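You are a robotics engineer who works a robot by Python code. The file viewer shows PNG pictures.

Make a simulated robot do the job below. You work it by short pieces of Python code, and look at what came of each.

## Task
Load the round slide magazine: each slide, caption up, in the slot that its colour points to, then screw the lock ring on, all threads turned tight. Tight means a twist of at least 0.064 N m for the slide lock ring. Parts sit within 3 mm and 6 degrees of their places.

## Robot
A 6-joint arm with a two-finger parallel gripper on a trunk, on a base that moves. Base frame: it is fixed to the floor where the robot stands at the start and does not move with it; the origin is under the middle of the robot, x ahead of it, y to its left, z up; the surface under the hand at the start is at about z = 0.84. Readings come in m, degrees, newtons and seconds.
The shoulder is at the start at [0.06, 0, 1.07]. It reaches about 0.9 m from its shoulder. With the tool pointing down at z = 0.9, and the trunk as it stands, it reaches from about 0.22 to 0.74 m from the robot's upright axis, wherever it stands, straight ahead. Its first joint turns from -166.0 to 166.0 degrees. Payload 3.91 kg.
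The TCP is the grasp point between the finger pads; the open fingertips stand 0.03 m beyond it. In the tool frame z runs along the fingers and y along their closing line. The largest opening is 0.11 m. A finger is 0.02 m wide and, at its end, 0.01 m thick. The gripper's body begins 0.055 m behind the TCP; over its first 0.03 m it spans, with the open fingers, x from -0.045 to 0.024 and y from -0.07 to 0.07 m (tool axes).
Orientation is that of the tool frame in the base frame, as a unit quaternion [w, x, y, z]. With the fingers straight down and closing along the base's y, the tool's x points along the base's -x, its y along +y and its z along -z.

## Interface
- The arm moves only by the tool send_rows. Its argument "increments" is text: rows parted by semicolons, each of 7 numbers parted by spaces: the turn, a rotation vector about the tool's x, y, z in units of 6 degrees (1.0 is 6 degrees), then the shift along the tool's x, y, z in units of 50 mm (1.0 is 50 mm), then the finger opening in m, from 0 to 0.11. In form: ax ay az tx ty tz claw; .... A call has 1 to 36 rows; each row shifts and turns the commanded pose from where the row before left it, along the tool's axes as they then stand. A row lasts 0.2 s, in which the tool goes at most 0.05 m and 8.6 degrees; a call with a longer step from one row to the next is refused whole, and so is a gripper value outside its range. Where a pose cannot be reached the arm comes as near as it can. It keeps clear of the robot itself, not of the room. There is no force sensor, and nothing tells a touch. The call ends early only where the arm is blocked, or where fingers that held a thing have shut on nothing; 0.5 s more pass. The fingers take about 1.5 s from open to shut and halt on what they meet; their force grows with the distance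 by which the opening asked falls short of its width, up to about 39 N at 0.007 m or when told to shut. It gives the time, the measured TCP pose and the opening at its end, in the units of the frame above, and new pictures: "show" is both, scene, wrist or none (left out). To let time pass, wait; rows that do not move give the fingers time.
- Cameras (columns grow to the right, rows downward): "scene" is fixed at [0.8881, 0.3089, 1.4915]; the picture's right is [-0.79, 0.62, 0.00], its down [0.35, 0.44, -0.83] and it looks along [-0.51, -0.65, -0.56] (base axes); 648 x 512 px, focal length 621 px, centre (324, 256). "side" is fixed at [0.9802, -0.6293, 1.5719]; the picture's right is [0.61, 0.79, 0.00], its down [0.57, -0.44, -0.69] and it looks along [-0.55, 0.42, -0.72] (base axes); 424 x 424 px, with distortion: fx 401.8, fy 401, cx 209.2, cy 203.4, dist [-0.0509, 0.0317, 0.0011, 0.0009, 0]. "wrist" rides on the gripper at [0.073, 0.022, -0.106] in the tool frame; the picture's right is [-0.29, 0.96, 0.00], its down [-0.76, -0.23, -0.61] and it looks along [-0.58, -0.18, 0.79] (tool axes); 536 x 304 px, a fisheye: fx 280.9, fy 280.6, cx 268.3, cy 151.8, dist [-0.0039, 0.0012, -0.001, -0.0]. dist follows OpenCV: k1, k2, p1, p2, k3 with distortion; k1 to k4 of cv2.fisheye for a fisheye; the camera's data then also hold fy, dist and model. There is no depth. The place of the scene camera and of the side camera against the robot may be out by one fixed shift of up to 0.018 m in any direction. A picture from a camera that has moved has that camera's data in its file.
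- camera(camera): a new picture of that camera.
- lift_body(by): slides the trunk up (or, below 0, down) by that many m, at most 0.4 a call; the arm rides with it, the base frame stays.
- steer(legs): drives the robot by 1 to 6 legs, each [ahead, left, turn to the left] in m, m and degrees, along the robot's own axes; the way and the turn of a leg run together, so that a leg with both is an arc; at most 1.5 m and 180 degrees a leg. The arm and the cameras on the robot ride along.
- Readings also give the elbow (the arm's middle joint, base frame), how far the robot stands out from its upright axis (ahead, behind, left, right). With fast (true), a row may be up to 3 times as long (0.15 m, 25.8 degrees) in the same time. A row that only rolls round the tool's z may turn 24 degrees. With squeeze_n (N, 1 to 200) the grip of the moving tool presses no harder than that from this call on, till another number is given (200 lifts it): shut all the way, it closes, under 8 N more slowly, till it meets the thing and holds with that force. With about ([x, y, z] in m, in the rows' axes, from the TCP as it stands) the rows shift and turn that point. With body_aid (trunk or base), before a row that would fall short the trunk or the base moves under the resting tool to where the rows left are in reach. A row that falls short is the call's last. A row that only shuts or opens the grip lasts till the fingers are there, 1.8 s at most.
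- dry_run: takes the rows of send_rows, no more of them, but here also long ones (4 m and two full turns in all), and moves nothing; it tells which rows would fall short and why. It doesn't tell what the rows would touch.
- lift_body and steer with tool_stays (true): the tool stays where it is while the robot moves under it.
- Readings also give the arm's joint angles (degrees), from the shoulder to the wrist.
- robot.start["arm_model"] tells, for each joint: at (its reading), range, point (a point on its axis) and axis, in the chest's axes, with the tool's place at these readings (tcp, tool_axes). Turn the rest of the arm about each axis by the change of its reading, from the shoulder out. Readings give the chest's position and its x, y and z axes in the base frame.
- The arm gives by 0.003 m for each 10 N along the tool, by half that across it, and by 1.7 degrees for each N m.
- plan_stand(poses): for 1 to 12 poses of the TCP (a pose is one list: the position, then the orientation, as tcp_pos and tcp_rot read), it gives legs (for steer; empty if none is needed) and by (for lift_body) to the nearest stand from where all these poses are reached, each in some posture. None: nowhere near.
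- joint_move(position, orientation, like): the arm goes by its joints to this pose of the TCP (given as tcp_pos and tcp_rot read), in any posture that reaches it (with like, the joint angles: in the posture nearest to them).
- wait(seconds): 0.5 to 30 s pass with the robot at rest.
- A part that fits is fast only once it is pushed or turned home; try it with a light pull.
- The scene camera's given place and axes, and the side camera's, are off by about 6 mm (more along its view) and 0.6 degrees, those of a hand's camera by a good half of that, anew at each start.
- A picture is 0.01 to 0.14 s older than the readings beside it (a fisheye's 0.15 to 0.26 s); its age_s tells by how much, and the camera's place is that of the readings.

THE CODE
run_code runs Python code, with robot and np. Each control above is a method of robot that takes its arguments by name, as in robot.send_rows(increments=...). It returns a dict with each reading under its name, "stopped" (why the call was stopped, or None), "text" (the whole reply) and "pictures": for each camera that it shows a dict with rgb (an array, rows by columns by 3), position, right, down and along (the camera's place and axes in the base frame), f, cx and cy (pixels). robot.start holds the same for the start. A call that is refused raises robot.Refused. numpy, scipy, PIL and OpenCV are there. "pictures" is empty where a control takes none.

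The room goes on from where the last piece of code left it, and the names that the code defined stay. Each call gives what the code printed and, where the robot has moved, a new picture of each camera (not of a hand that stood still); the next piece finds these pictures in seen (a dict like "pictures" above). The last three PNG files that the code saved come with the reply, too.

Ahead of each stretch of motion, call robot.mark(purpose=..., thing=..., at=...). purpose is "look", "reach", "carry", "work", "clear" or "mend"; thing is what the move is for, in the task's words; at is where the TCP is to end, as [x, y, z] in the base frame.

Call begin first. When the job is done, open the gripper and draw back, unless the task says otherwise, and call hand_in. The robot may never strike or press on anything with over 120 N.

Request:
begin()

```text
The code runs in /workdir/runs/start0.
clock: 0.0
tcp_pos: [0.2209, -0.3742, 1.1224]
tcp_rot: [0.0, 0.0, 1.0, 0.0]
width: 0.1099
joint angles: [66.7, 18.0, 0.0, 83.9, 0.0, 78.2, -66.7]
elbow: [0.0924, -0.0776, 1.4276]
trunk travel left (down, up): [-0.51, 0.08]
robot x, y, heading: [-0.001, 0.0026, 0.2]
stands out: [0.296, 0.296, 0.296, 0.444]
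chest position: [0.0003, -0.0001, 1.0687]
chest axes: [[1.0, 0.0, 0.0], [0.0, 1.0, 0.0003], [0.0, -0.0003, 1.0]]
at 0 s; pictures: scene, wrist, side
```

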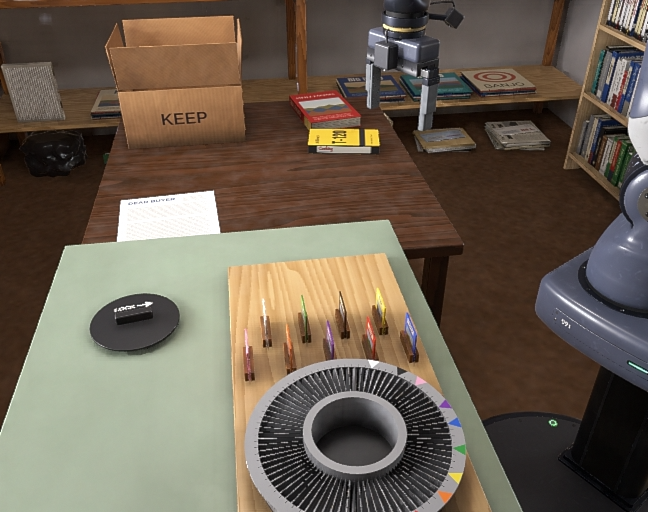

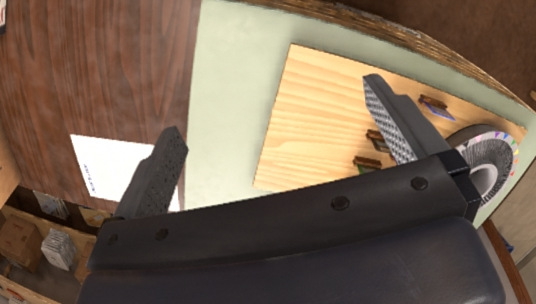

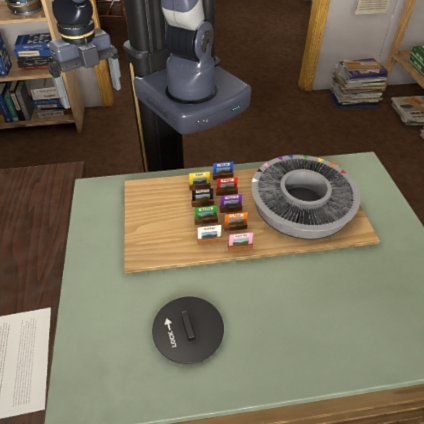

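```python
from PIL import Image
import cv2, json
print(robot.start.keys())
print(robot.start['text'])
print(robot.start['arm_model'])
for k,p in robot.start['pictures'].items():
    print(k,{a:b for a,b in p.items() if a!='rgb'})
def crop(p,box,s,name):
    im=Image.fromarray(p['rgb'] if isinstance(p,dict) else p).crop(box)
    im=im.resize((int(im.width*s),int(im.height*s)),Image.BICUBIC); im.save(name)
S=robot.start['pictures']
crop(S['scene'],(220,260,490,512),4,'a.png')
crop(S['side'],(175,140,375,260),6,'b.png')
crop(S['wrist'],(0,0,536,304),2,'c.png')
```

```text
dict_keys(['stopped', 'text', 'clock', 'tcp_pos', 'tcp_rot', 'width', 'joint angles', 'elbow', 'trunk travel left (down, up)', 'robot x, y, heading', 'stands out', 'chest position', 'chest axes', 'pictures', 'arm_model'])
clock: 0.0
tcp_pos: [0.2209, -0.3742, 1.1224]
tcp_rot: [0.0, 0.0, 1.0, 0.0]
width: 0.1099
joint angles: [66.7, 18.0, 0.0, 83.9, 0.0, 78.2, -66.7]
elbow: [0.0924, -0.0776, 1.4276]
trunk travel left (down, up): [-0.51, 0.08]
robot x, y, heading: [-0.001, 0.0026, 0.2]
stands out: [0.296, 0.296, 0.296, 0.444]
chest position: [0.0003, -0.0001, 1.0687]
chest axes: [[1.0, 0.0, 0.0], [0.0, 1.0, 0.0003], [0.0, -0.0003, 1.0]]
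{'at': [66.66, 17.98, 0.0, 83.86, 0.0, 78.16, -66.66], 'range': [[-164.0, 164.0], [-84.0, 118.0], [0.0, 0.0], [2.0, 152.0], [-164.0, 164.0], [-115.0, 115.0], [-172.0, 172.0]], 'point': [[0.06, 0.0003, -0.1655], [0.06, 0.0003, 0.0002], [0.0733, -0.0306, 0.104], [0.0932, -0.0766, 0.3557], [0.1324, -0.1675, 0.3043], [0.221, -0.3729, 0.2574], [0.221, -0.3729, 0.1874]], 'axis': [[0.0, -0.0003, -1.0], [0.9182, 0.3961, -0.0001], [0.0, 0.0, 0.0], [0.9182, 0.3961, -0.0001], [0.3877, -0.8987, -0.205], [0.9182, 0.3962, -0.0001], [-0.0001, -0.0002, -1.0]], 'slides': [False, False, False, False, False, False, False], 'tcp': [0.221, -0.3729, 0.0524], 'tool_axes': [[-1.0, 0.0001, 0.0001], [0.0001, 1.0, -0.0002], [-0.0001, -0.0002, -1.0]]}
scene {'position': array([0.8881, 0.3089, 1.4915]), 'right': array([-0.7854,  0.619 ,  0.    ]), 'down': array([ 0.3486,  0.4423, -0.8263]), 'along': array([-0.5116, -0.649 , -0.5632]), 'f': 620.7, 'cx': 324.0, 'cy': 256.0, 'age_s': 0.102}
wrist {'position': array([ 0.1482, -0.3535,  1.2272]), 'right': array([0.2912, 0.9566, 0.0014]), 'down': array([ 0.7596, -0.2321,  0.6075]), 'along': array([ 0.5815, -0.1758, -0.7943]), 'f': 280.9, 'cx': 268.3, 'cy': 151.8, 'fy': 280.6, 'dist': array([-0.0039,  0.0012, -0.001 , -0.    ]), 'model': 'fisheye', 'age_s': 0.201}
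side {'position': array([ 0.9802, -0.6293,  1.5719]), 'right': array([0.6113, 0.7914, 0.    ]), 'down': array([ 0.5698, -0.4402, -0.6939]), 'along': array([-0.5492,  0.4242, -0.72  ]), 'f': 401.8, 'cx': 209.2, 'cy': 203.4, 'fy': 401.0, 'dist': array([-0.0509,  0.0317,  0.0011,  0.0009,  0.    ]), 'model': 'radial', 'age_s': 0.102}
at 0 s; pictures: a.png, b.png, c.png
```

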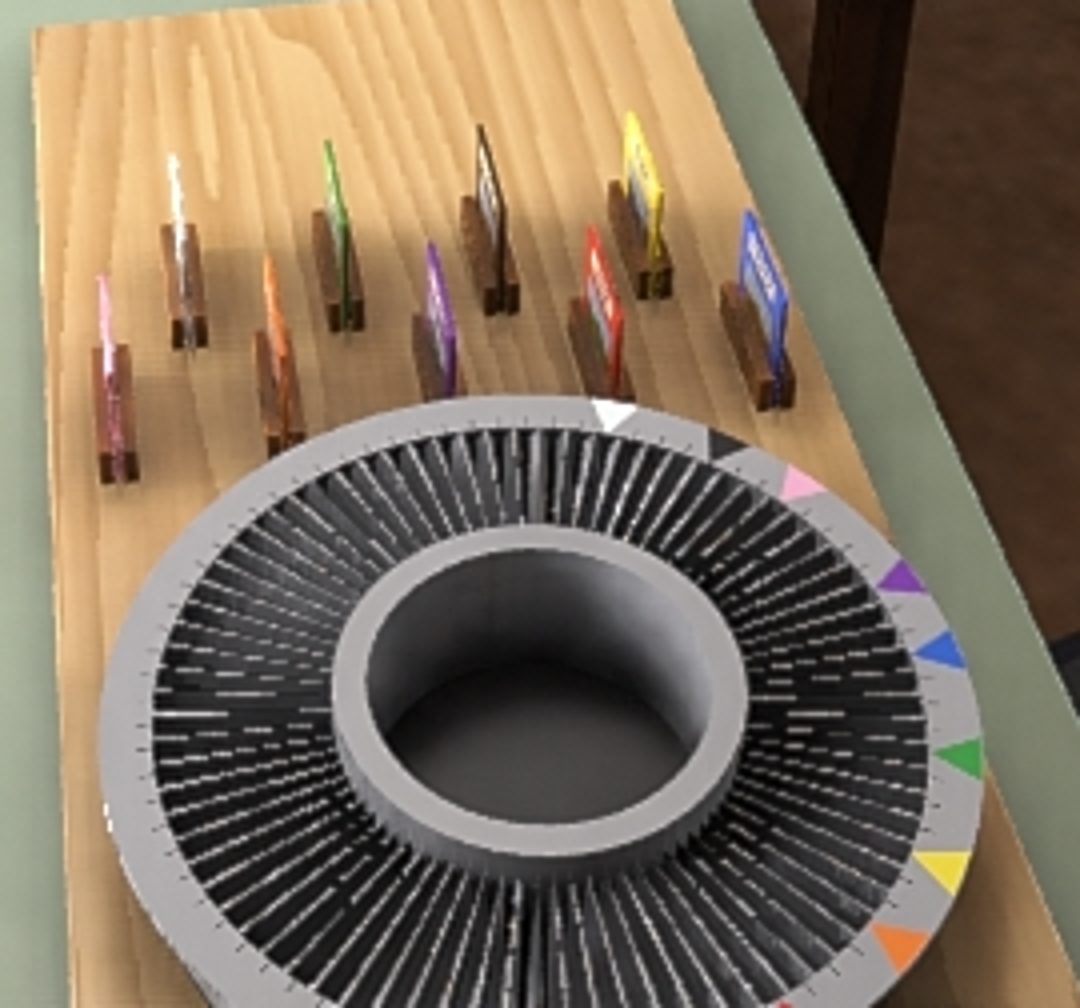

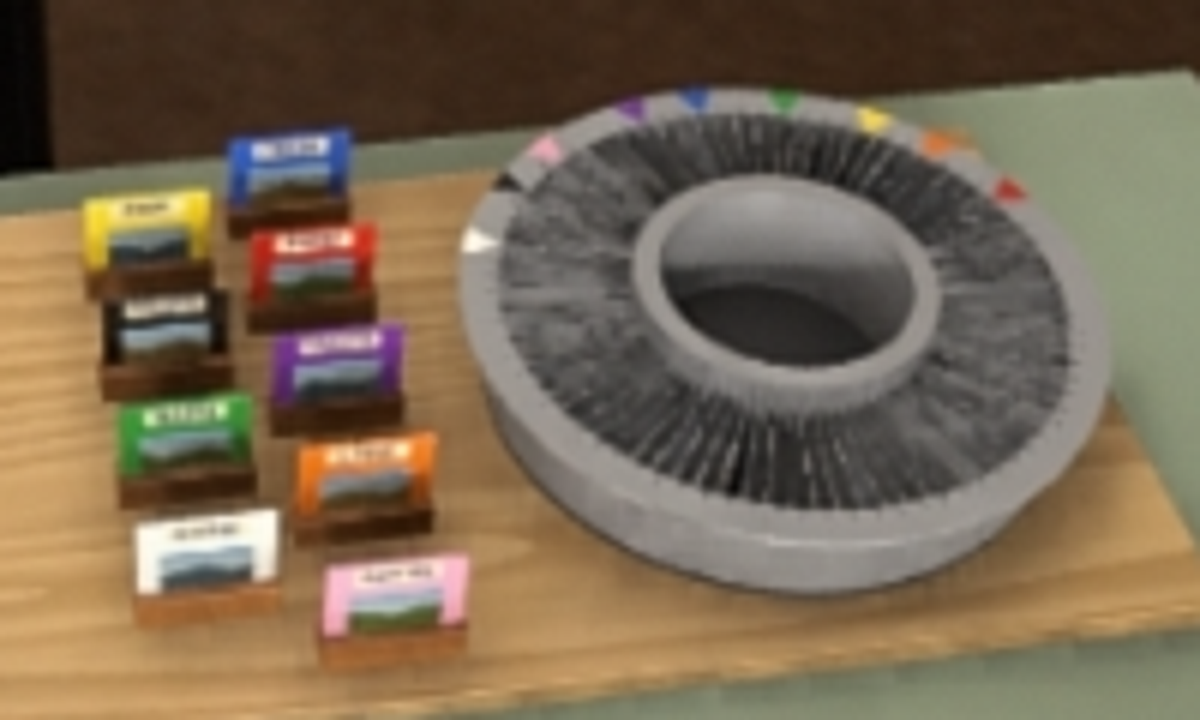

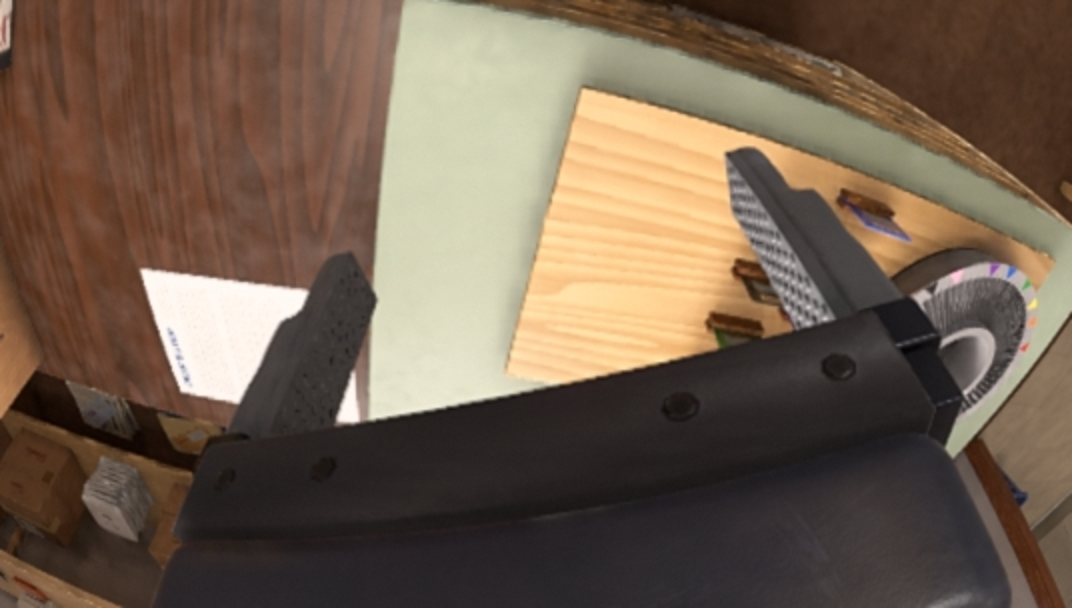

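```python
import time
def avg(cam,n=8):
    ps=[robot.camera(camera=cam)['pictures'][cam] for _ in range(n)]
    p=dict(ps[0]); st=np.array([q['rgb'] for q in ps]).astype(float)
    p['f32']=st.mean(0); p['rgb']=st.mean(0).round().astype(np.uint8); p['sd']=st.std(0).mean()
    return p
t=time.time()
A0={c:avg(c,8) for c in ['scene','side','wrist']}
print(time.time()-t,[A0[c]['sd'] for c in A0])
print(robot.camera(camera='scene')['text'])
crop(A0['scene'],(220,260,490,512),4,'a.png')
crop(A0['side'],(175,140,375,260),6,'b.png')
crop(A0['scene'],(70,270,200,370),8,'c.png')
```

```text
8.304450750350952 [np.float64(0.6914811240320411), np.float64(0.6907769935955863), np.float64(7.043319077629429)]
taken
at 0 s; pictures: a.png, b.png, c.png
```

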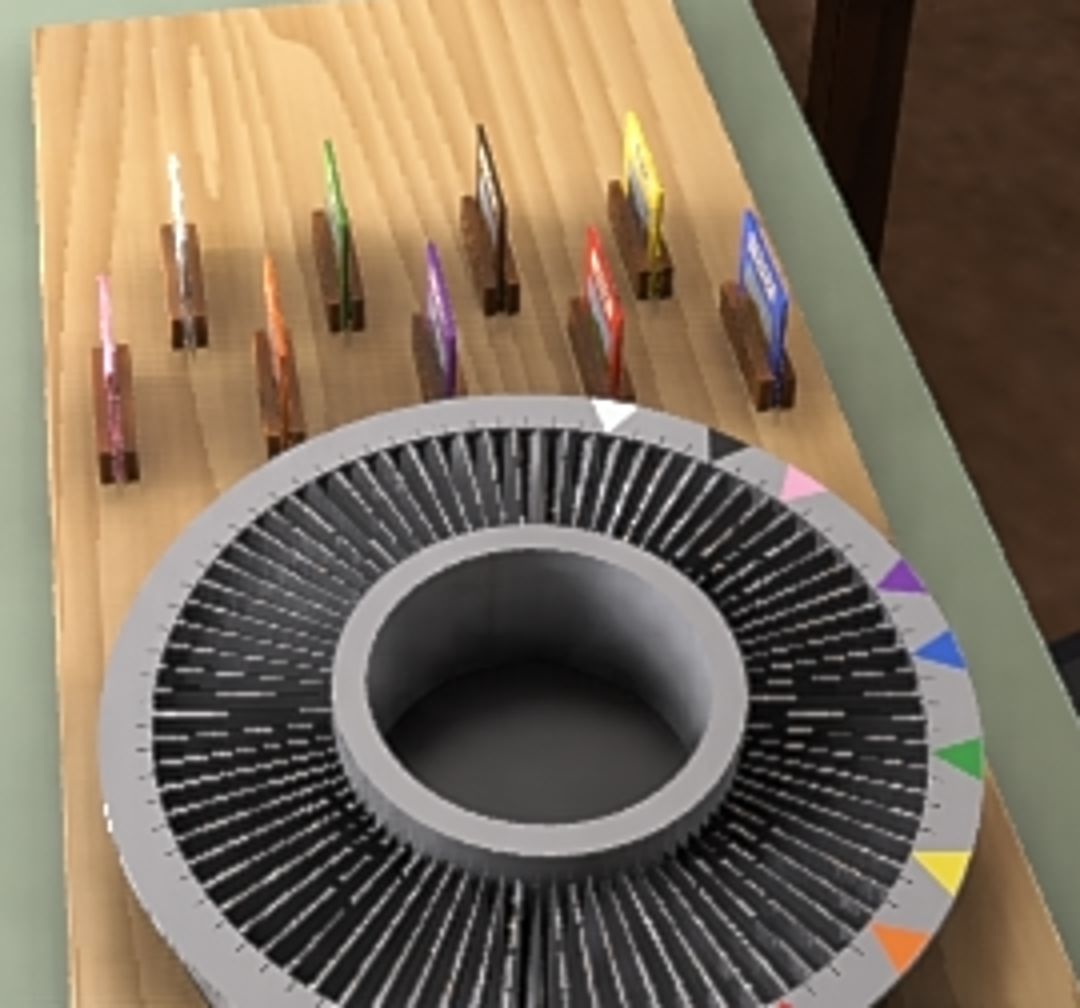

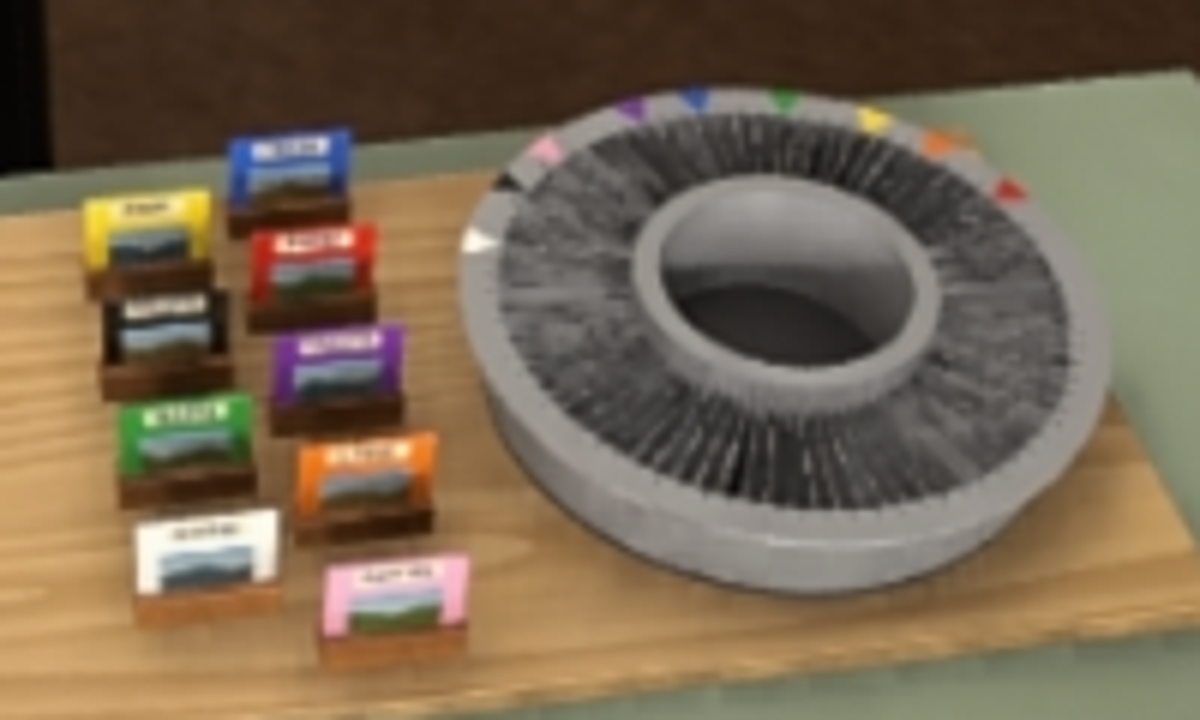

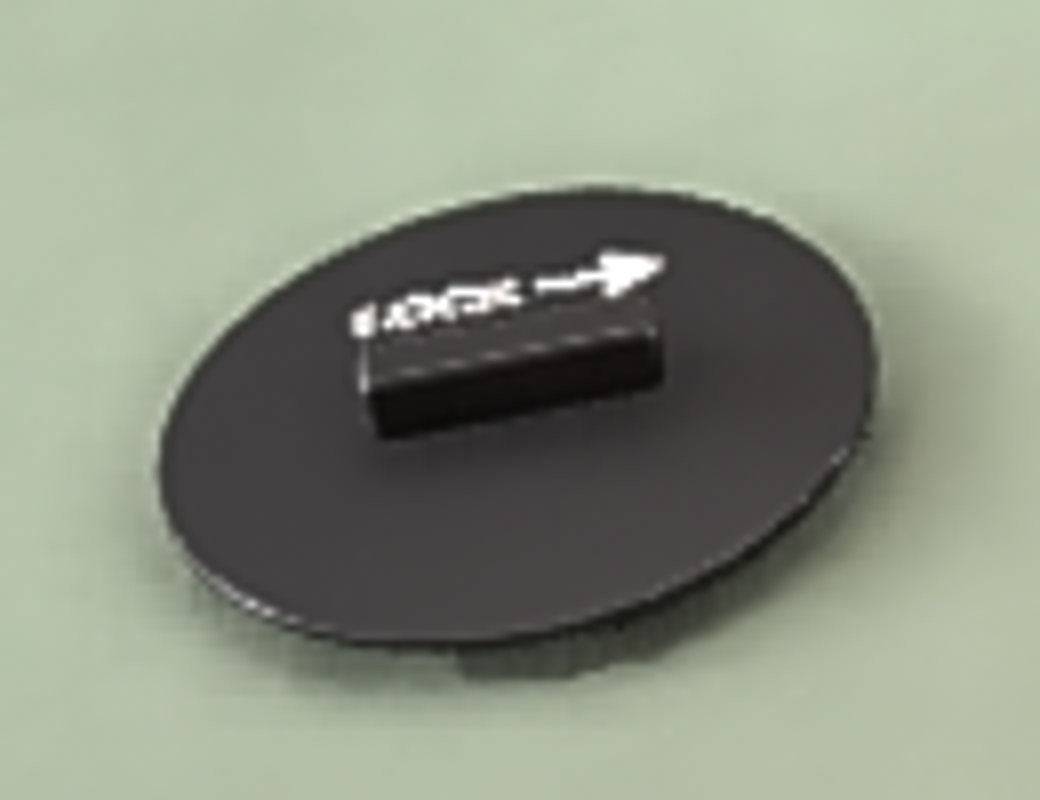

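```python
from scipy.spatial.transform import Rotation as Rot
from scipy.optimize import least_squares
np.set_printoptions(precision=4,suppress=True,linewidth=160)
def camR(p):
    M=np.array([p['right'],p['down'],p['along']]).T
    U,_,Vt=np.linalg.svd(M); return U@Vt
def proj(p,X):
    X=np.asarray(X,float); Y=(X-p['position'])@camR(p)
    return projc(p,Y)
def projc(p,Y):
    f=p['f']; fy=p.get('fy',f); m=p.get('model')
    if m=='fisheye':
        r=np.hypot(Y[...,0],Y[...,1]); th=np.arctan2(r,Y[...,2]); k=p['dist']
        td=th*(1+k[0]*th**2+k[1]*th**4+k[2]*th**6+k[3]*th**8)
        x=Y[...,0]/np.maximum(r,1e-12)*td; y=Y[...,1]/np.maximum(r,1e-12)*td
    else:
        x=Y[...,0]/Y[...,2]; y=Y[...,1]/Y[...,2]
        if m=='radial':
            k1,k2,p1,p2,k3=p['dist']; r2=x*x+y*y; s=1+k1*r2+k2*r2**2+k3*r2**3
            x,y=x*s+2*p1*x*y+p2*(r2+2*x*x), y*s+p1*(r2+2*y*y)+2*p2*x*y
    return np.stack([x*f+p['cx'],y*fy+p['cy']],-1)
def rayc(p,uv):
    uv=np.asarray(uv,float); f=p['f']; fy=p.get('fy',f); m=p.get('model')
    x=(uv[...,0]-p['cx'])/f; y=(uv[...,1]-p['cy'])/fy
    if m=='fisheye':
        td=np.hypot(x,y); th=td.copy(); k=p['dist']
        for _ in range(10): th=td/(1+k[0]*th**2+k[1]*th**4+k[2]*th**6+k[3]*th**8)
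        s=np.sin(th)/np.maximum(td,1e-12); d=np.stack([x*s,y*s,np.cos(th)],-1)
    else:
        if m=='radial':
            k1,k2,p1,p2,k3=p['dist']; x0,y0=x,y
            for _ in range(12):
                r2=x*x+y*y; s=1+k1*r2+k2*r2**2+k3*r2**3
                x,y=(x0-2*p1*x*y-p2*(r2+2*x*x))/s,(y0-p1*(r2+2*y*y)-2*p2*x*y)/s
        d=np.stack([x,y,np.ones_like(x)],-1); d/=np.linalg.norm(d,axis=-1,keepdims=True)
    return d
def ray(p,uv): return rayc(p,uv)@camR(p).T
def onz(p,uv,z):
    d=ray(p,uv); t=(z-p['position'][2])/d[...,2]; return p['position']+d*np.asarray(t)[...,None]
def tri(obs):
    A=np.zeros((3,3));b=np.zeros(3)
    for p,uv in obs:
        d=ray(p,uv); M=np.eye(3)-np.outer(d,d); A+=M; b+=M@p['position']
    X=np.linalg.solve(A,b); return X,[ (proj(p,X)-uv).round(1) for p,uv in obs]
sc=lambda x,y:np.array([220+x/4-.5,260+y/4-.5]); sd=lambda x,y:np.array([175+x/6-.5,140+y/6-.5])
cor={'pink':((103,276),(113,378),(325,566),(470,553)),
'white':((173,153),(184,243),(134,521),(280,508)),
'orange':((269,256),(286,355),(298,442),(437,431)),
'green':((328,141),(345,228),(116,404),(254,393)),
'purple':((431,241),(453,338),(273,333),(406,324)),
'black':((480,125),(504,213),(100,298),(231,288)),
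'red':((592,226),(620,321),(251,231),(378,222)),
'yellow':((630,112),(660,196),(82,198),(210,189)),
'blue':((749,210),(785,305),(229,135),(352,127))}
for k,(a,b,c,d) in cor.items():
    X1,e1=tri([(A0['scene'],sc(*a)),(A0['side'],sd(*c))]);X2,e2=tri([(A0['scene'],sc(*b)),(A0['side'],sd(*d))])
    print(k,X1,X2,(X1+X2)/2,np.linalg.norm(X1-X2).round(4),np.degrees(np.arctan2(*(X2-X1)[[1,0]])).round(1),e1,e2)
tris={'white':((611,431),(499,243)),'black':((710,457),(520,188)),'pink':((781,499),(560,162)),'purple':((877,587),(641,121)),'blue':((914,652),(700,112)),'green':((932,754),(785,113)),'yellow':((914,853),(866,132)),'orange':((872,926),(922,156))}
for k,(a,b) in tris.items(): print(k,tri([(A0['scene'],sc(*a)),(A0['side'],sd(*b))]))
crop(A0['wrist'],(0,0,536,304),2,'c.png')
crop(A0['side'],(140,285,240,375),10,'b.png')
```

```text
pink [ 0.5753 -0.2687  0.9249] [ 0.6004 -0.2241  0.9241] [ 0.5878 -0.2464  0.9245] 0.0512 60.6 [array([-2.6,  2.9]), array([-1.4, -2.1])] [array([-3.2,  3.4]), array([-1.6, -2.4])]
white [ 0.5189 -0.3095  0.9261] [ 0.5448 -0.2646  0.9259] [ 0.5319 -0.287   0.926 ] 0.0519 60.1 [array([-2.2,  2.6]), array([-1.2, -2. ])] [array([-2.7,  3.1]), array([-1.4, -2.3])]
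orange [ 0.5253 -0.2399  0.9268] [ 0.5508 -0.1957  0.9264] [ 0.5381 -0.2178  0.9266] 0.0511 60.1 [array([-2.4,  2.8]), array([-1.2, -2. ])] [array([-3. ,  3.5]), array([-1.5, -2.3])]
green [ 0.4692 -0.2806  0.9257] [ 0.4951 -0.2365  0.9258] [ 0.4822 -0.2585  0.9258] 0.0512 59.6 [array([-1.9,  2.4]), array([-1. , -1.8])] [array([-2.3,  2.9]), array([-1.2, -2. ])]
purple [ 0.4759 -0.2116  0.9266] [ 0.502  -0.1679  0.9264] [ 0.4889 -0.1897  0.9265] 0.0509 59.1 [array([-2.1,  2.8]), array([-1.1, -1.8])] [array([-2.7,  3.4]), array([-1.3, -2.1])]
black [ 0.42   -0.2523  0.9265] [ 0.4455 -0.2082  0.9257] [ 0.4328 -0.2303  0.9261] 0.051 59.9 [array([-1.9,  2.6]), array([-1. , -1.8])] [array([-2.1,  2.8]), array([-1. , -1.9])]
red [ 0.4262 -0.1826  0.9269] [ 0.4526 -0.1393  0.9272] [ 0.4394 -0.1609  0.9271] 0.0508 58.7 [array([-1.9,  2.6]), array([-0.9, -1.7])] [array([-2.3,  3. ]), array([-1. , -1.8])]
yellow [ 0.3696 -0.2242  0.9265] [ 0.3961 -0.18    0.9269] [ 0.3829 -0.2021  0.9267] 0.0516 59.1 [array([-1.5,  2.1]), array([-0.7, -1.4])] [array([-1.9,  2.6]), array([-0.9, -1.7])]
blue [ 0.3765 -0.1542  0.928 ] [ 0.403  -0.1104  0.928 ] [ 0.3897 -0.1323  0.928 ] 0.0512 58.8 [array([-1.5,  2.2]), array([-0.7, -1.3])] [array([-1.8,  2.5]), array([-0.8, -1.5])]
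white (array([ 0.4872, -0.1056,  0.9227]), [array([-2.7,  3.5]), array([-1.2, -2. ])])
black (array([ 0.4697, -0.0774,  0.9235]), [array([-2.3,  3. ]), array([-1. , -1.7])])
pink (array([ 0.4652, -0.0513,  0.9219]), [array([-2.8,  3.7]), array([-1.2, -2. ])])
purple (array([ 0.4686, -0.0075,  0.9233]), [array([-2.6,  3.5]), array([-1. , -1.8])])
blue (array([0.4792, 0.0165, 0.9236]), [array([-3.,  4.]), array([-1.1, -1.9])])
green (array([0.5021, 0.0442, 0.9238]), [array([-3. ,  3.9]), array([-1.1, -1.8])])
yellow (array([0.5303, 0.0629, 0.923 ]), [array([-3.4,  4.4]), array([-1.3, -2. ])])
orange (array([0.5544, 0.0707, 0.9218]), [array([-3.4,  4.3]), array([-1.3, -1.9])])
at 0 s; pictures: c.png, b.png
```

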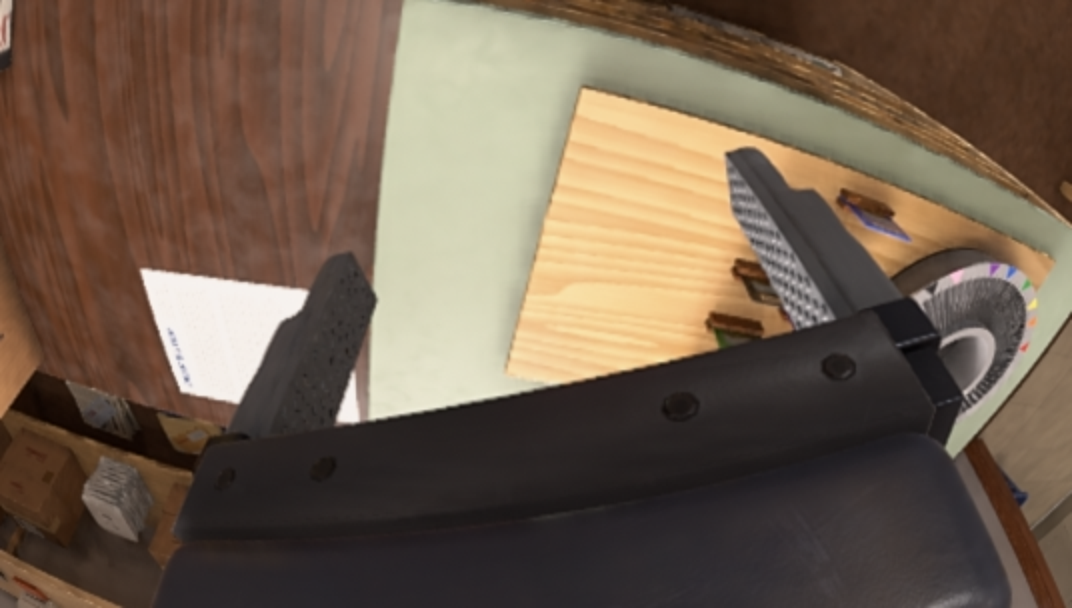

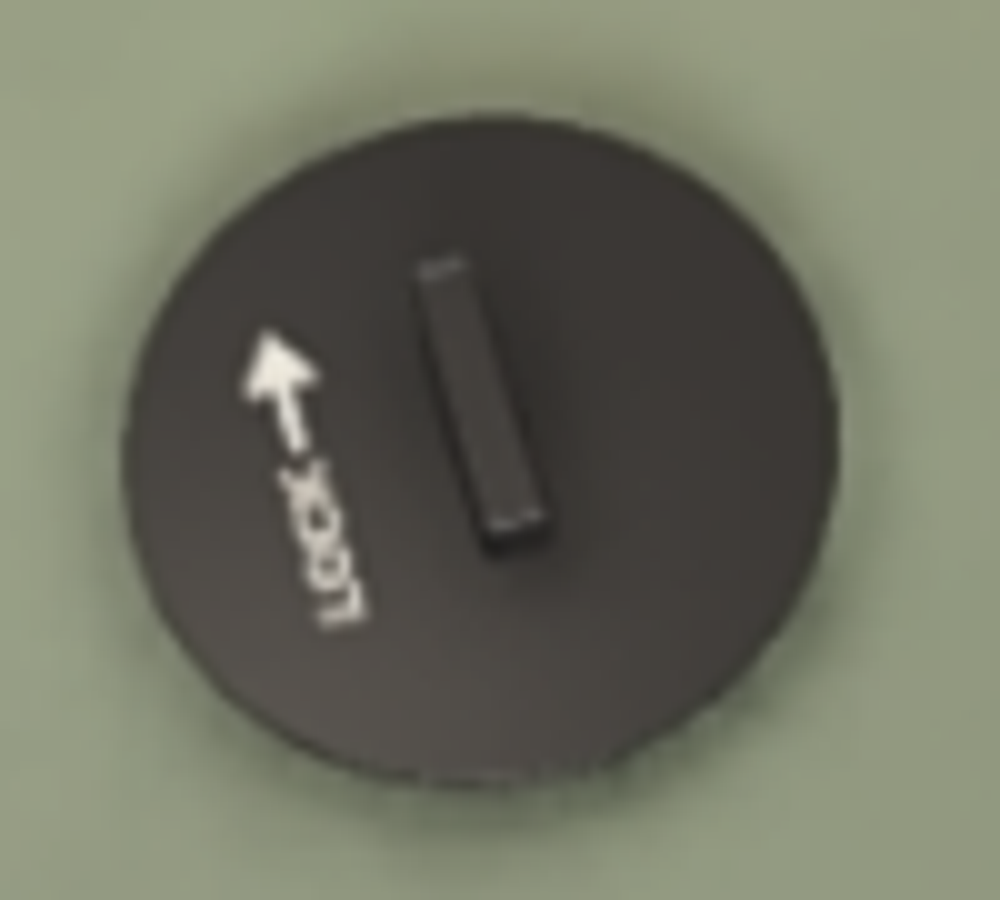

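```python
from scipy.ndimage import map_coordinates
def samp(p,uv,order=3):
    im=p['f32'] if 'f32' in p else p['rgb'].astype(float)
    return np.stack([map_coordinates(im[...,c],[uv[...,1],uv[...,0]],order=order,mode='constant',cval=0) for c in range(3)],-1)
def ortho(p,c,half,z,res=0.0003):
    g=np.arange(-half,half,res); X=np.stack(np.broadcast_arrays(c[0]+g[None,:],c[1]-g[:,None],z),-1)
    return np.clip(samp(p,proj(p,X)),0,255).astype(np.uint8)
def fitc(P):
    A=np.c_[2*P[:,:2],np.ones(len(P))]; s=np.linalg.lstsq(A,(P[:,:2]**2).sum(1),rcond=None)[0]; return s[:2],np.sqrt(s[2]+s[0]**2+s[1]**2)
for n,pts,z in [('out',[(99,735),(540,395),(984,740),(250,490),(900,970),(165,945)],.923),('in',[(152,725),(535,428),(929,730),(870,925),(330,990)],.923),('hubo',[(333,690),(540,523),(749,695),(540,857)],.93),('hubi',[(368,685),(540,548),(713,690),(540,826)],.93)]:
    print(n,fitc(onz(A0['scene'],np.array([sc(*q) for q in pts]),z)))
print('hub c',tri([(A0['scene'],sc(540,684)),(A0['side'],sd(787,271))]))
print('rim c',tri([(A0['scene'],sc(540,705)),(A0['side'],sd(782,301))]))
print('board',tri([(A0['scene'],sc(33,30)),(A0['side'],np.array([124.3,270.]))]))
print('table',tri([(A0['scene'],np.array([64.5,246.5])),(A0['side'],np.array([45.5,420.5]))]))
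print('bar',tri([(A0['scene'],np.array([70+368/8-.5,270+390/8-.5])),(A0['side'],np.array([140+548/10-.5,285+517/10-.5]))]),tri([(A0['scene'],np.array([70+662/8-.5,270+330/8-.5])),(A0['side'],np.array([140+465/10-.5,285+255/10-.5]))]))
print('arrow',tri([(A0['scene'],np.array([70+668/8-.5,270+262/8-.5])),(A0['side'],np.array([140+266/10-.5,285+328/10-.5]))]))
Image.fromarray(ortho(A0['scene'],(0.572,-0.04),0.14,0.923,0.00028)).save('a.png')
r=robot.dry_run(increments="0 0 5 -2 0 0 0.03; 0 0 0 0 0 30 0.03"); print(r['text'])
crop(A0['scene'],(350,0,480,140),7,'b.png');crop(A0['side'],(35,0,135,120),8,'c.png')
```

```text
out (array([ 0.5703, -0.0384]), np.float64(0.12465985952020993))
in (array([ 0.5685, -0.0397]), np.float64(0.10993565009921079))
hubo (array([ 0.5676, -0.0414]), np.float64(0.059419767138246926))
hubi (array([ 0.5678, -0.0413]), np.float64(0.04940171381326693))
hub c (array([ 0.576 , -0.0366,  0.9328]), [array([-2.7,  3.3]), array([-1.2, -1.7])])
rim c (array([ 0.5761, -0.0381,  0.9199]), [array([-3.9,  4.7]), array([-1.7, -2.4])])
board (array([ 0.4847, -0.4756,  0.8731]), [array([-2.2,  2.6]), array([-1.4, -2.4])])
table (array([ 0.6729, -0.7217,  0.8725]), [array([ 1.3, -1.1]), array([1. , 1.7])])
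bar (array([ 0.6962, -0.4497,  0.8854]), [array([-3.9,  3.3]), array([-2.4, -3.3])]) (array([ 0.6447, -0.431 ,  0.886 ]), [array([-3.4,  3.2]), array([-2.1, -3. ])])
arrow (array([ 0.6284, -0.4663,  0.8728]), [array([-3. ,  2.8]), array([-1.9, -2.8])])
would fall short: row 2 (row 2: joint 2 at its end (1 is at the shoulder); short by 0.782 m and 0.0 degrees; no clear posture reaches the last pose from here; with body_aid the robot looks for a place from which the rows are in reach)
at 0 s; pictures: scene, wrist, side, a.png, b.png, c.png
```

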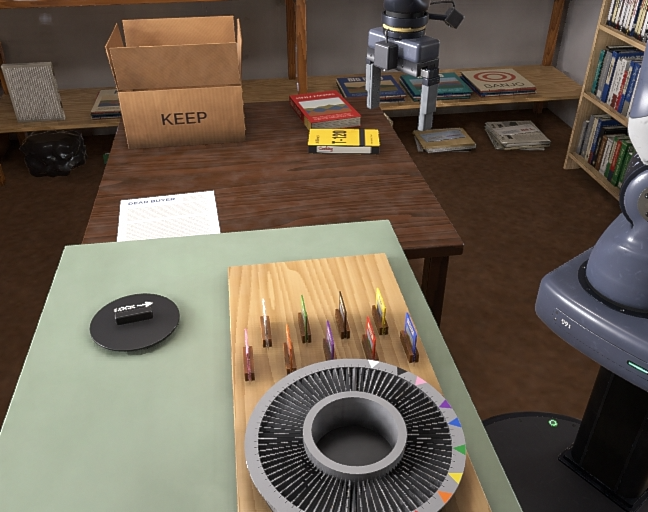

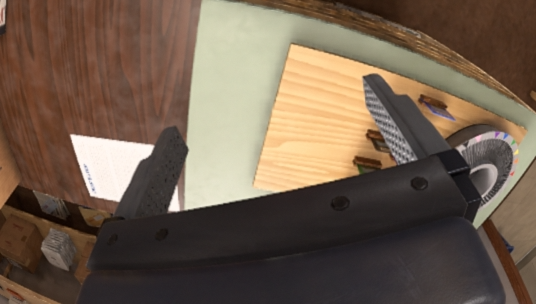

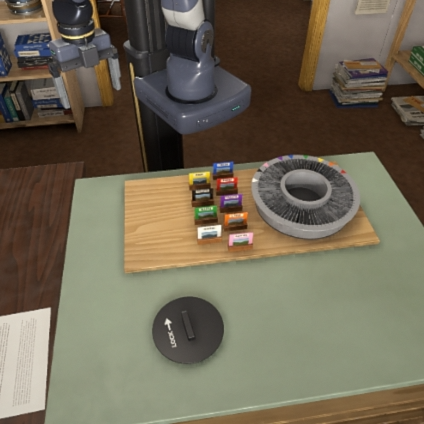

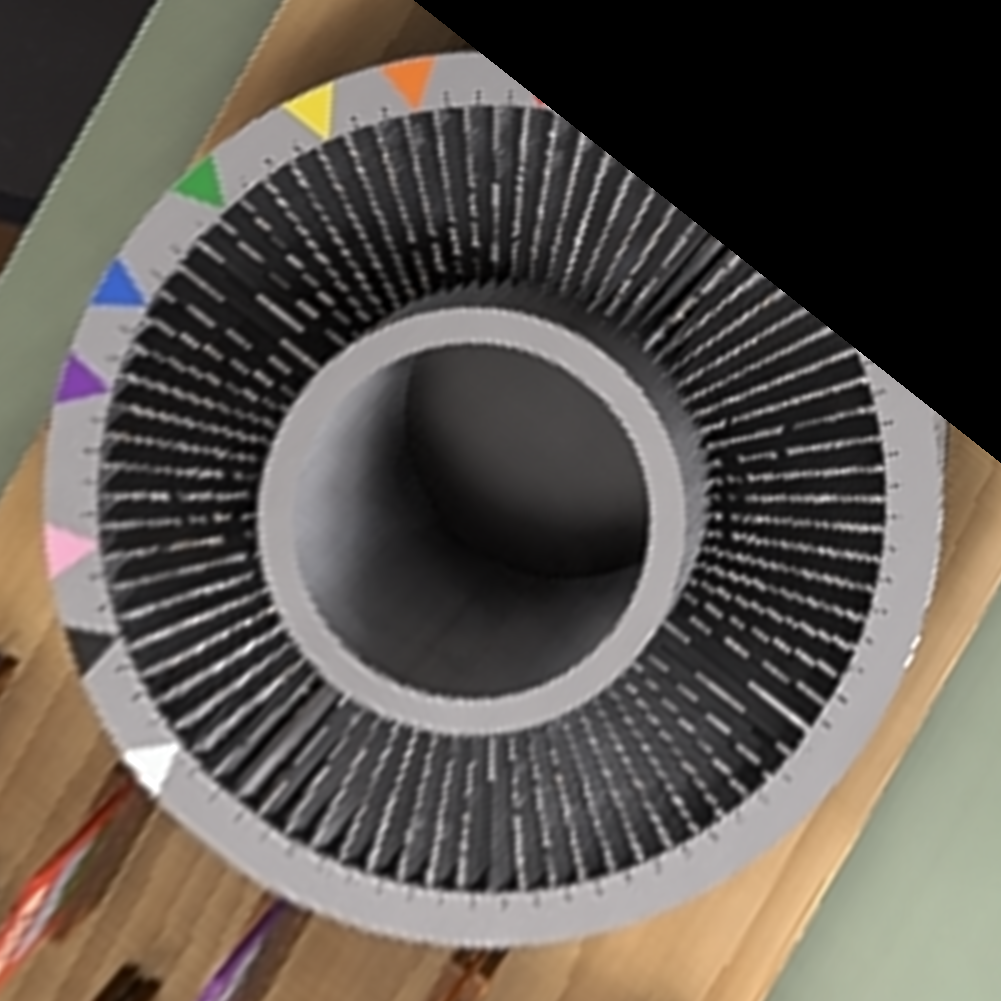

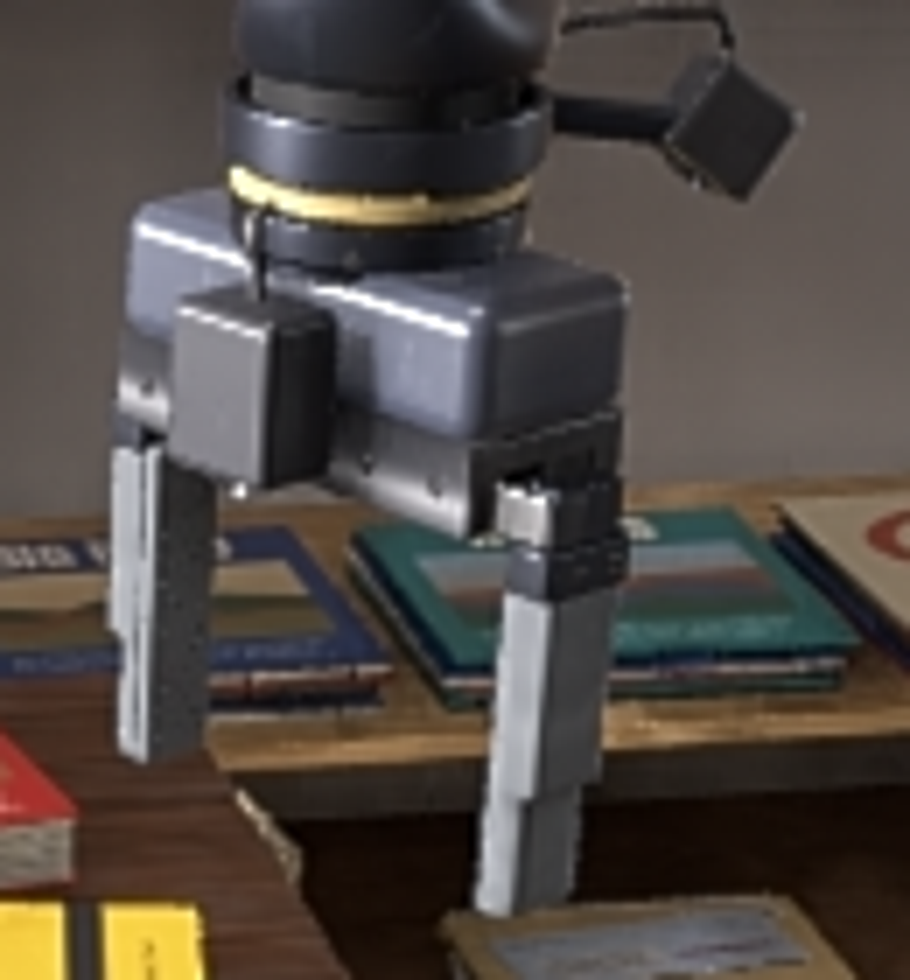

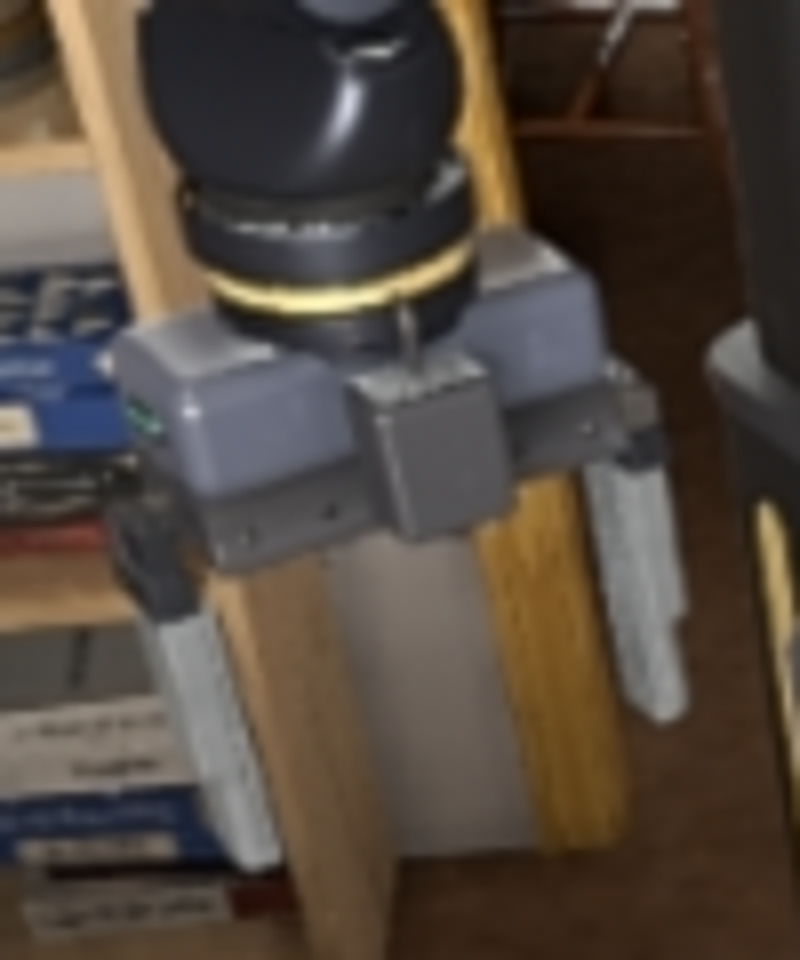

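```python
T0=np.array(robot.start['tcp_pos'])
for (u,v),d in [((120,752),(.01,-.065)),((147,762),(.01,-.055)),((203,752),(-.01,-.055)),((476,905),(.01,.055)),((512,915),(.01,.065)),((572,902),(-.01,.065))]:
    print(np.array([350+u/7-.5,v/7-.5])-proj(A0['scene'],T0+[d[0],d[1],-.03]))
for (u,v),d in [((245,872),(.01,-.065)),((281,862),(.01,-.055)),((657,724),(.01,.055)),((690,713),(.01,.065))]:
    print(np.array([35+u/8-.5,v/8-.5])-proj(A0['side'],T0+[d[0],d[1],-.03]))
for (u,v),d in [((352,253),(-.01,-.055)),((377,298),(.01,-.055)),((727,152),(-.01,.055)),((731,203),(.01,.055))]:
    print(np.array([u/2-.5,v/2-.5])-proj(A0['wrist'],T0+[d[0],d[1],-.03]))
print(tri([(A0['scene'],np.array([350+147/7-.5,762/7-.5])),(A0['side'],np.array([35+281/8-.5,862/8-.5]))])[0]-(T0+[.01,-.055,-.03]))
print(tri([(A0['scene'],np.array([350+512/7-.5,915/7-.5])),(A0['side'],np.array([35+690/8-.5,713/8-.5]))])[0]-(T0+[.01,.065,-.03]))
print('board',tri([(A0['scene'],sc(33,30)),(A0['wrist'],np.array([252.5,186.5]))]))
print('board',tri([(A0['side'],np.array([124.3,270.])),(A0['wrist'],np.array([252.5,186.5]))]))
print('blue',tri([(A0['scene'],sc(785,305)),(A0['wrist'],np.array([455.,120]))]),tri([(A0['side'],sd(352,127)),(A0['wrist'],np.array([455.,120]))]))
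crop(A0['wrist'],(340,60,536,220),6,'c.png')
ps=[robot.camera(camera='wrist') for _ in range(4)]
print(ps[0].keys(),[q['pictures']['wrist']['rgb'].mean() for q in ps],[q['pictures']['wrist']['position'] for q in ps])
Image.fromarray(np.vstack([np.hstack([q['pictures']['wrist']['rgb'][60:180,340:480] for q in ps[i:i+2]]) for i in (0,2)])).resize((1120,960),Image.NEAREST).save('b.png')
```

```text
[ 11.1772 -12.525 ]
[ 11.1433 -12.8843]
[ 10.204  -11.5048]
[ 11.9005 -13.7033]
[ 12.4992 -14.3626]
[ 11.9497 -12.9413]
[  2.0844 -10.5808]
[  2.1443 -10.1527]
[  2.899  -10.0185]
[ 3.0447 -9.9062]
[0.5429 2.8361]
[-1.5463 -0.8692]
[-2.115  3.96 ]
[-4.327 -2.689]
[-0.01    0.0126  0.0197]
[-0.0076  0.0138  0.0216]
board (array([ 0.4759, -0.4824,  0.8706]), [array([0.2, 0.2]), array([-0.2,  0.3])])
board (array([ 0.4834, -0.4793,  0.8637]), [array([-2.5,  0.6]), array([3. , 0.1])])
blue (array([ 0.3937, -0.1289,  0.9163]), [array([-7.2, -0.9]), array([ 4.3, -4.6])]) (array([ 0.406 , -0.1214,  0.9179]), [array([-3.6,  4. ]), array([7.9, 1.7])])
dict_keys(['stopped', 'text', 'taken', 'pictures']) [np.float64(92.66801886946844), np.float64(89.66015113576853), np.float64(96.46100296216287), np.float64(97.20713660316837)] [array([ 0.1482, -0.3535,  1.2272]), array([ 0.1482, -0.3535,  1.2272]), array([ 0.1482, -0.3535,  1.2272]), array([ 0.1482, -0.3535,  1.2272])]
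at 0 s; pictures: c.png, b.png
```

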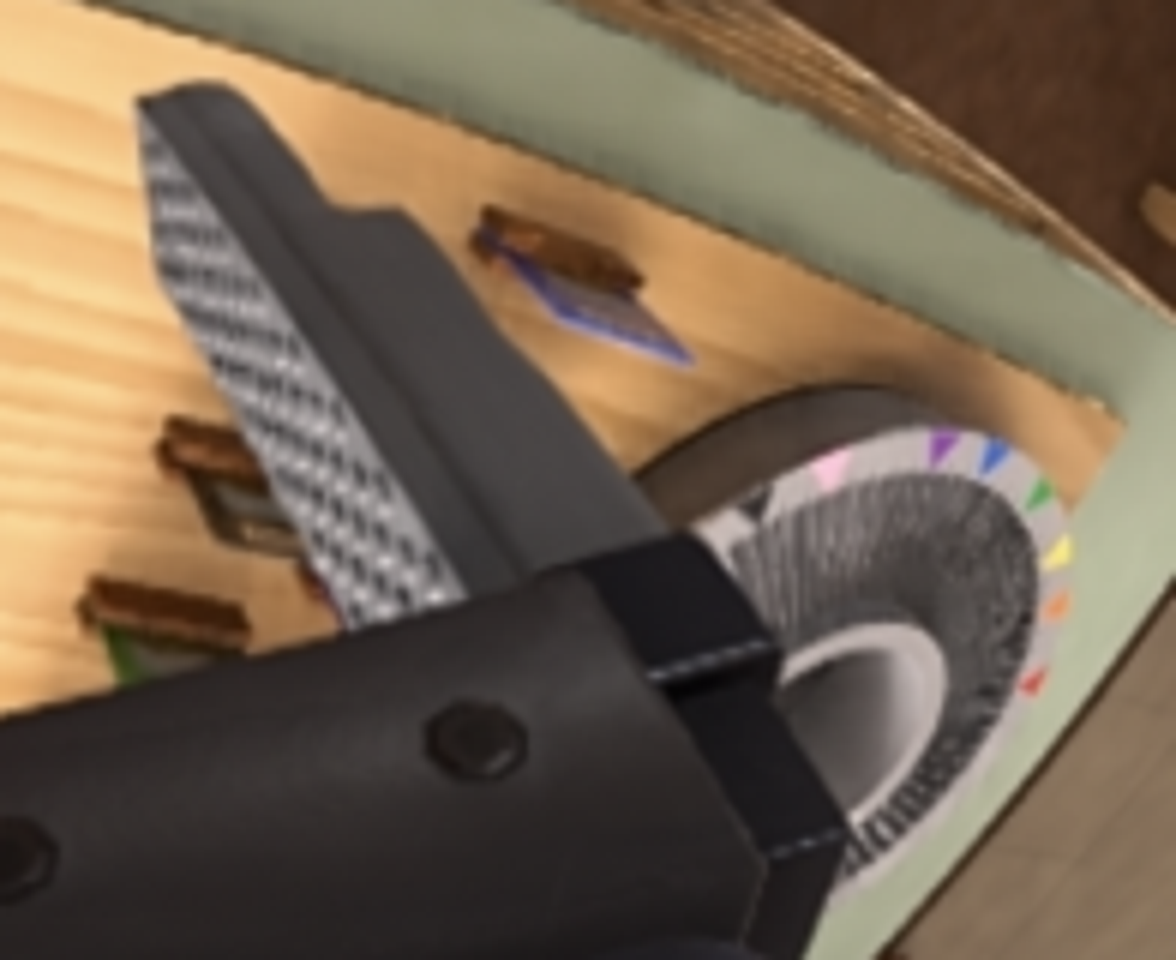

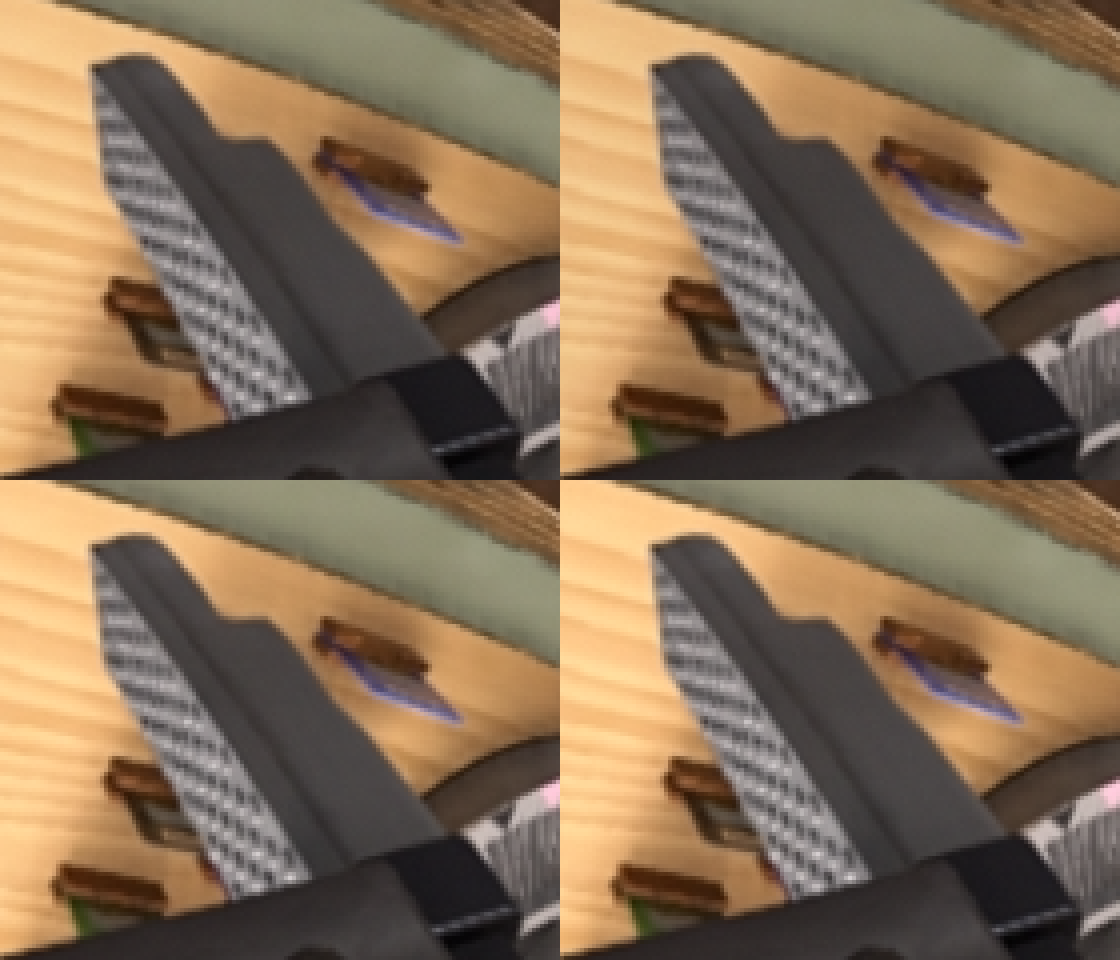

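```python
from scipy.spatial.transform import Slerp
def Rh(psi):
    c,s=np.cos(np.radians(psi)),np.sin(np.radians(psi)); return np.array([[c,s,0],[s,-c,0],[0,0,-1.]])
def q2R(q): return Rot.from_quat([q[1],q[2],q[3],q[0]]).as_matrix()
def head(R): return np.degrees(np.arctan2(R[1,0],R[0,0]))%360
def rv(R): return np.degrees(Rot.from_matrix(R).as_rotvec())
def Rv(d): return Rot.from_rotvec(np.radians(d)).as_matrix()
CMD={'p':T0.copy(),'R':Rh(180),'w':0.11}
LOG=[]
def record(r,n=6,tag=''):
    e={'tag':tag,'p':np.array(r['tcp_pos']),'R':q2R(r['tcp_rot']),'w':r['width'],'cp':CMD['p'].copy(),'cR':CMD['R'].copy(),'r':{k:v for k,v in r.items() if k!='pictures'}}
    if n:
        e['wrist']=avg('wrist',n); e['scene']=avg('scene',1); e['side']=avg('side',1)
    LOG.append(e); return e
LOG.append({'tag':'start','p':T0.copy(),'R':Rh(180),'w':.1099,'cp':T0.copy(),'cR':Rh(180),'r':{k:v for k,v in robot.start.items() if k!='pictures'},**A0})
def mkrows(poses):
    p,R=CMD['p'].copy(),CMD['R'].copy(); rows=[]
    for (p2,R2,w) in poses:
        a=np.round(rv(R.T@R2)/6,5); t=np.round(R.T@(np.array(p2)-p)/0.05,5)
        rows.append(' '.join('%.5f'%v for v in [*a,*t,w])); p=p+R@t*0.05; R=R@Rv(a*6)
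    return '; '.join(rows),p,R
def run(poses,tag='',n=6,**kw):
    s,p,R=mkrows(poses)
    r=robot.send_rows(increments=s,**kw)
    CMD.update(p=p,R=R,w=poses[-1][2]); e=record(r,n,tag)
    print(len(LOG)-1,tag,'t',r['clock'],'stopped',r['stopped'],'p',e['p'],'err mm',((e['p']-p)*1e3).round(1),'rot err',rv(R.T@e['R']).round(2),'w',r['width'],'j',r['joint angles'],'chest',r['chest position'])
    if r['stopped']: print(r['text'])
    return e
def ease(n,k=None):
    # trapezoid speed profile, n rows
    k=k or max(1,min(3,n//2)); v=np.array([min(1,(i+1)/(k+1),(n-i)/(k+1)) for i in range(n)]); return np.cumsum(v)/v.sum()
def path(pts,R1=None,w=None,step=0.04,astep=8.0,blend=0.03,rspan=(0,1),wspan=(0,0.6)):
    P=[CMD['p']]+[np.array(q,float) for q in pts]; R0=CMD['R']; R1=R0 if R1 is None else R1; w0=CMD['w']; w=w0 if w is None else w
    D=[P[0]]
    for i in range(1,len(P)-1):
        a,b,c=P[i-1],P[i],P[i+1]; la,lc=np.linalg.norm(b-a),np.linalg.norm(c-b)
        s=b+(a-b)*min(blend/la,0.5); e=b+(c-b)*min(blend/lc,0.5)
        for t in np.linspace(0,1,12): D.append((1-t)**2*s+2*t*(1-t)*b+t*t*e)
    D.append(P[-1]); D=np.array(D); L=np.r_[0,np.cumsum(np.linalg.norm(np.diff(D,axis=0),axis=1)+1e-12)]
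    a=rv(R0.T@R1)
    for n in range(1,80):
        u=ease(n); ur=np.clip((u-rspan[0])/(rspan[1]-rspan[0]),0,1)
        if np.diff(np.r_[0,u]).max()*L[-1]<=step and np.diff(np.r_[0,ur]).max()*np.linalg.norm(a)<=astep: break
    uw=np.clip((u-wspan[0])/(wspan[1]-wspan[0]),0,1)
    return [(np.array([np.interp(u[i]*L[-1],L,D[:,k]) for k in range(3)]),R0@Rv(a*ur[i]),w0+(w-w0)*uw[i]) for i in range(n)]
tgt=[0.525,-0.30,1.04]
ps=path([tgt],Rh(239.5),0.03)
print(len(ps),robot.dry_run(increments=mkrows(ps)[0])['text'])
robot.mark(purpose='reach',thing='white slide',at=[0.54,-0.30,0.928])
e=run(ps,'above white')
print(e['r']['text'])
crop(e['wrist'],(0,0,536,304),2.5,'c.png')
```

```text
12 every row is in reach
1 above white t 3.5 stopped None p [ 0.5248 -0.3     1.0389] err mm [-0.2 -0.  -1.1] rot err [-0.06  0.1   0.01] w 0.0297 j [32.7, 44.2, 0.0, 59.1, -0.2, 76.7, -92.2] chest [0.0011, -0.0002, 1.0692]
clock: 3.5
tcp_pos: [0.5248, -0.3, 1.0389]
tcp_rot: [-0.001, -0.496, 0.868, 0.0]
width: 0.0297
joint angles: [32.7, 44.2, 0.0, 59.1, -0.2, 76.7, -92.2]
elbow: [0.2568, -0.1262, 1.3527]
joints allow a turn about the tool's z of: [260.0, -80.0]
trunk travel left (down, up): [-0.51, 0.08]
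robot x, y, heading: [-0.001, 0.0026, 0.2]
stands out: [0.586, 0.296, 0.296, 0.374]
chest position: [0.0011, -0.0002, 1.0692]
chest axes: [[1.0, 0.0, -0.0008], [0.0, 1.0, 0.0002], [0.0008, -0.0002, 1.0]]
at 4 s; pictures: scene, wrist, side, c.png
```

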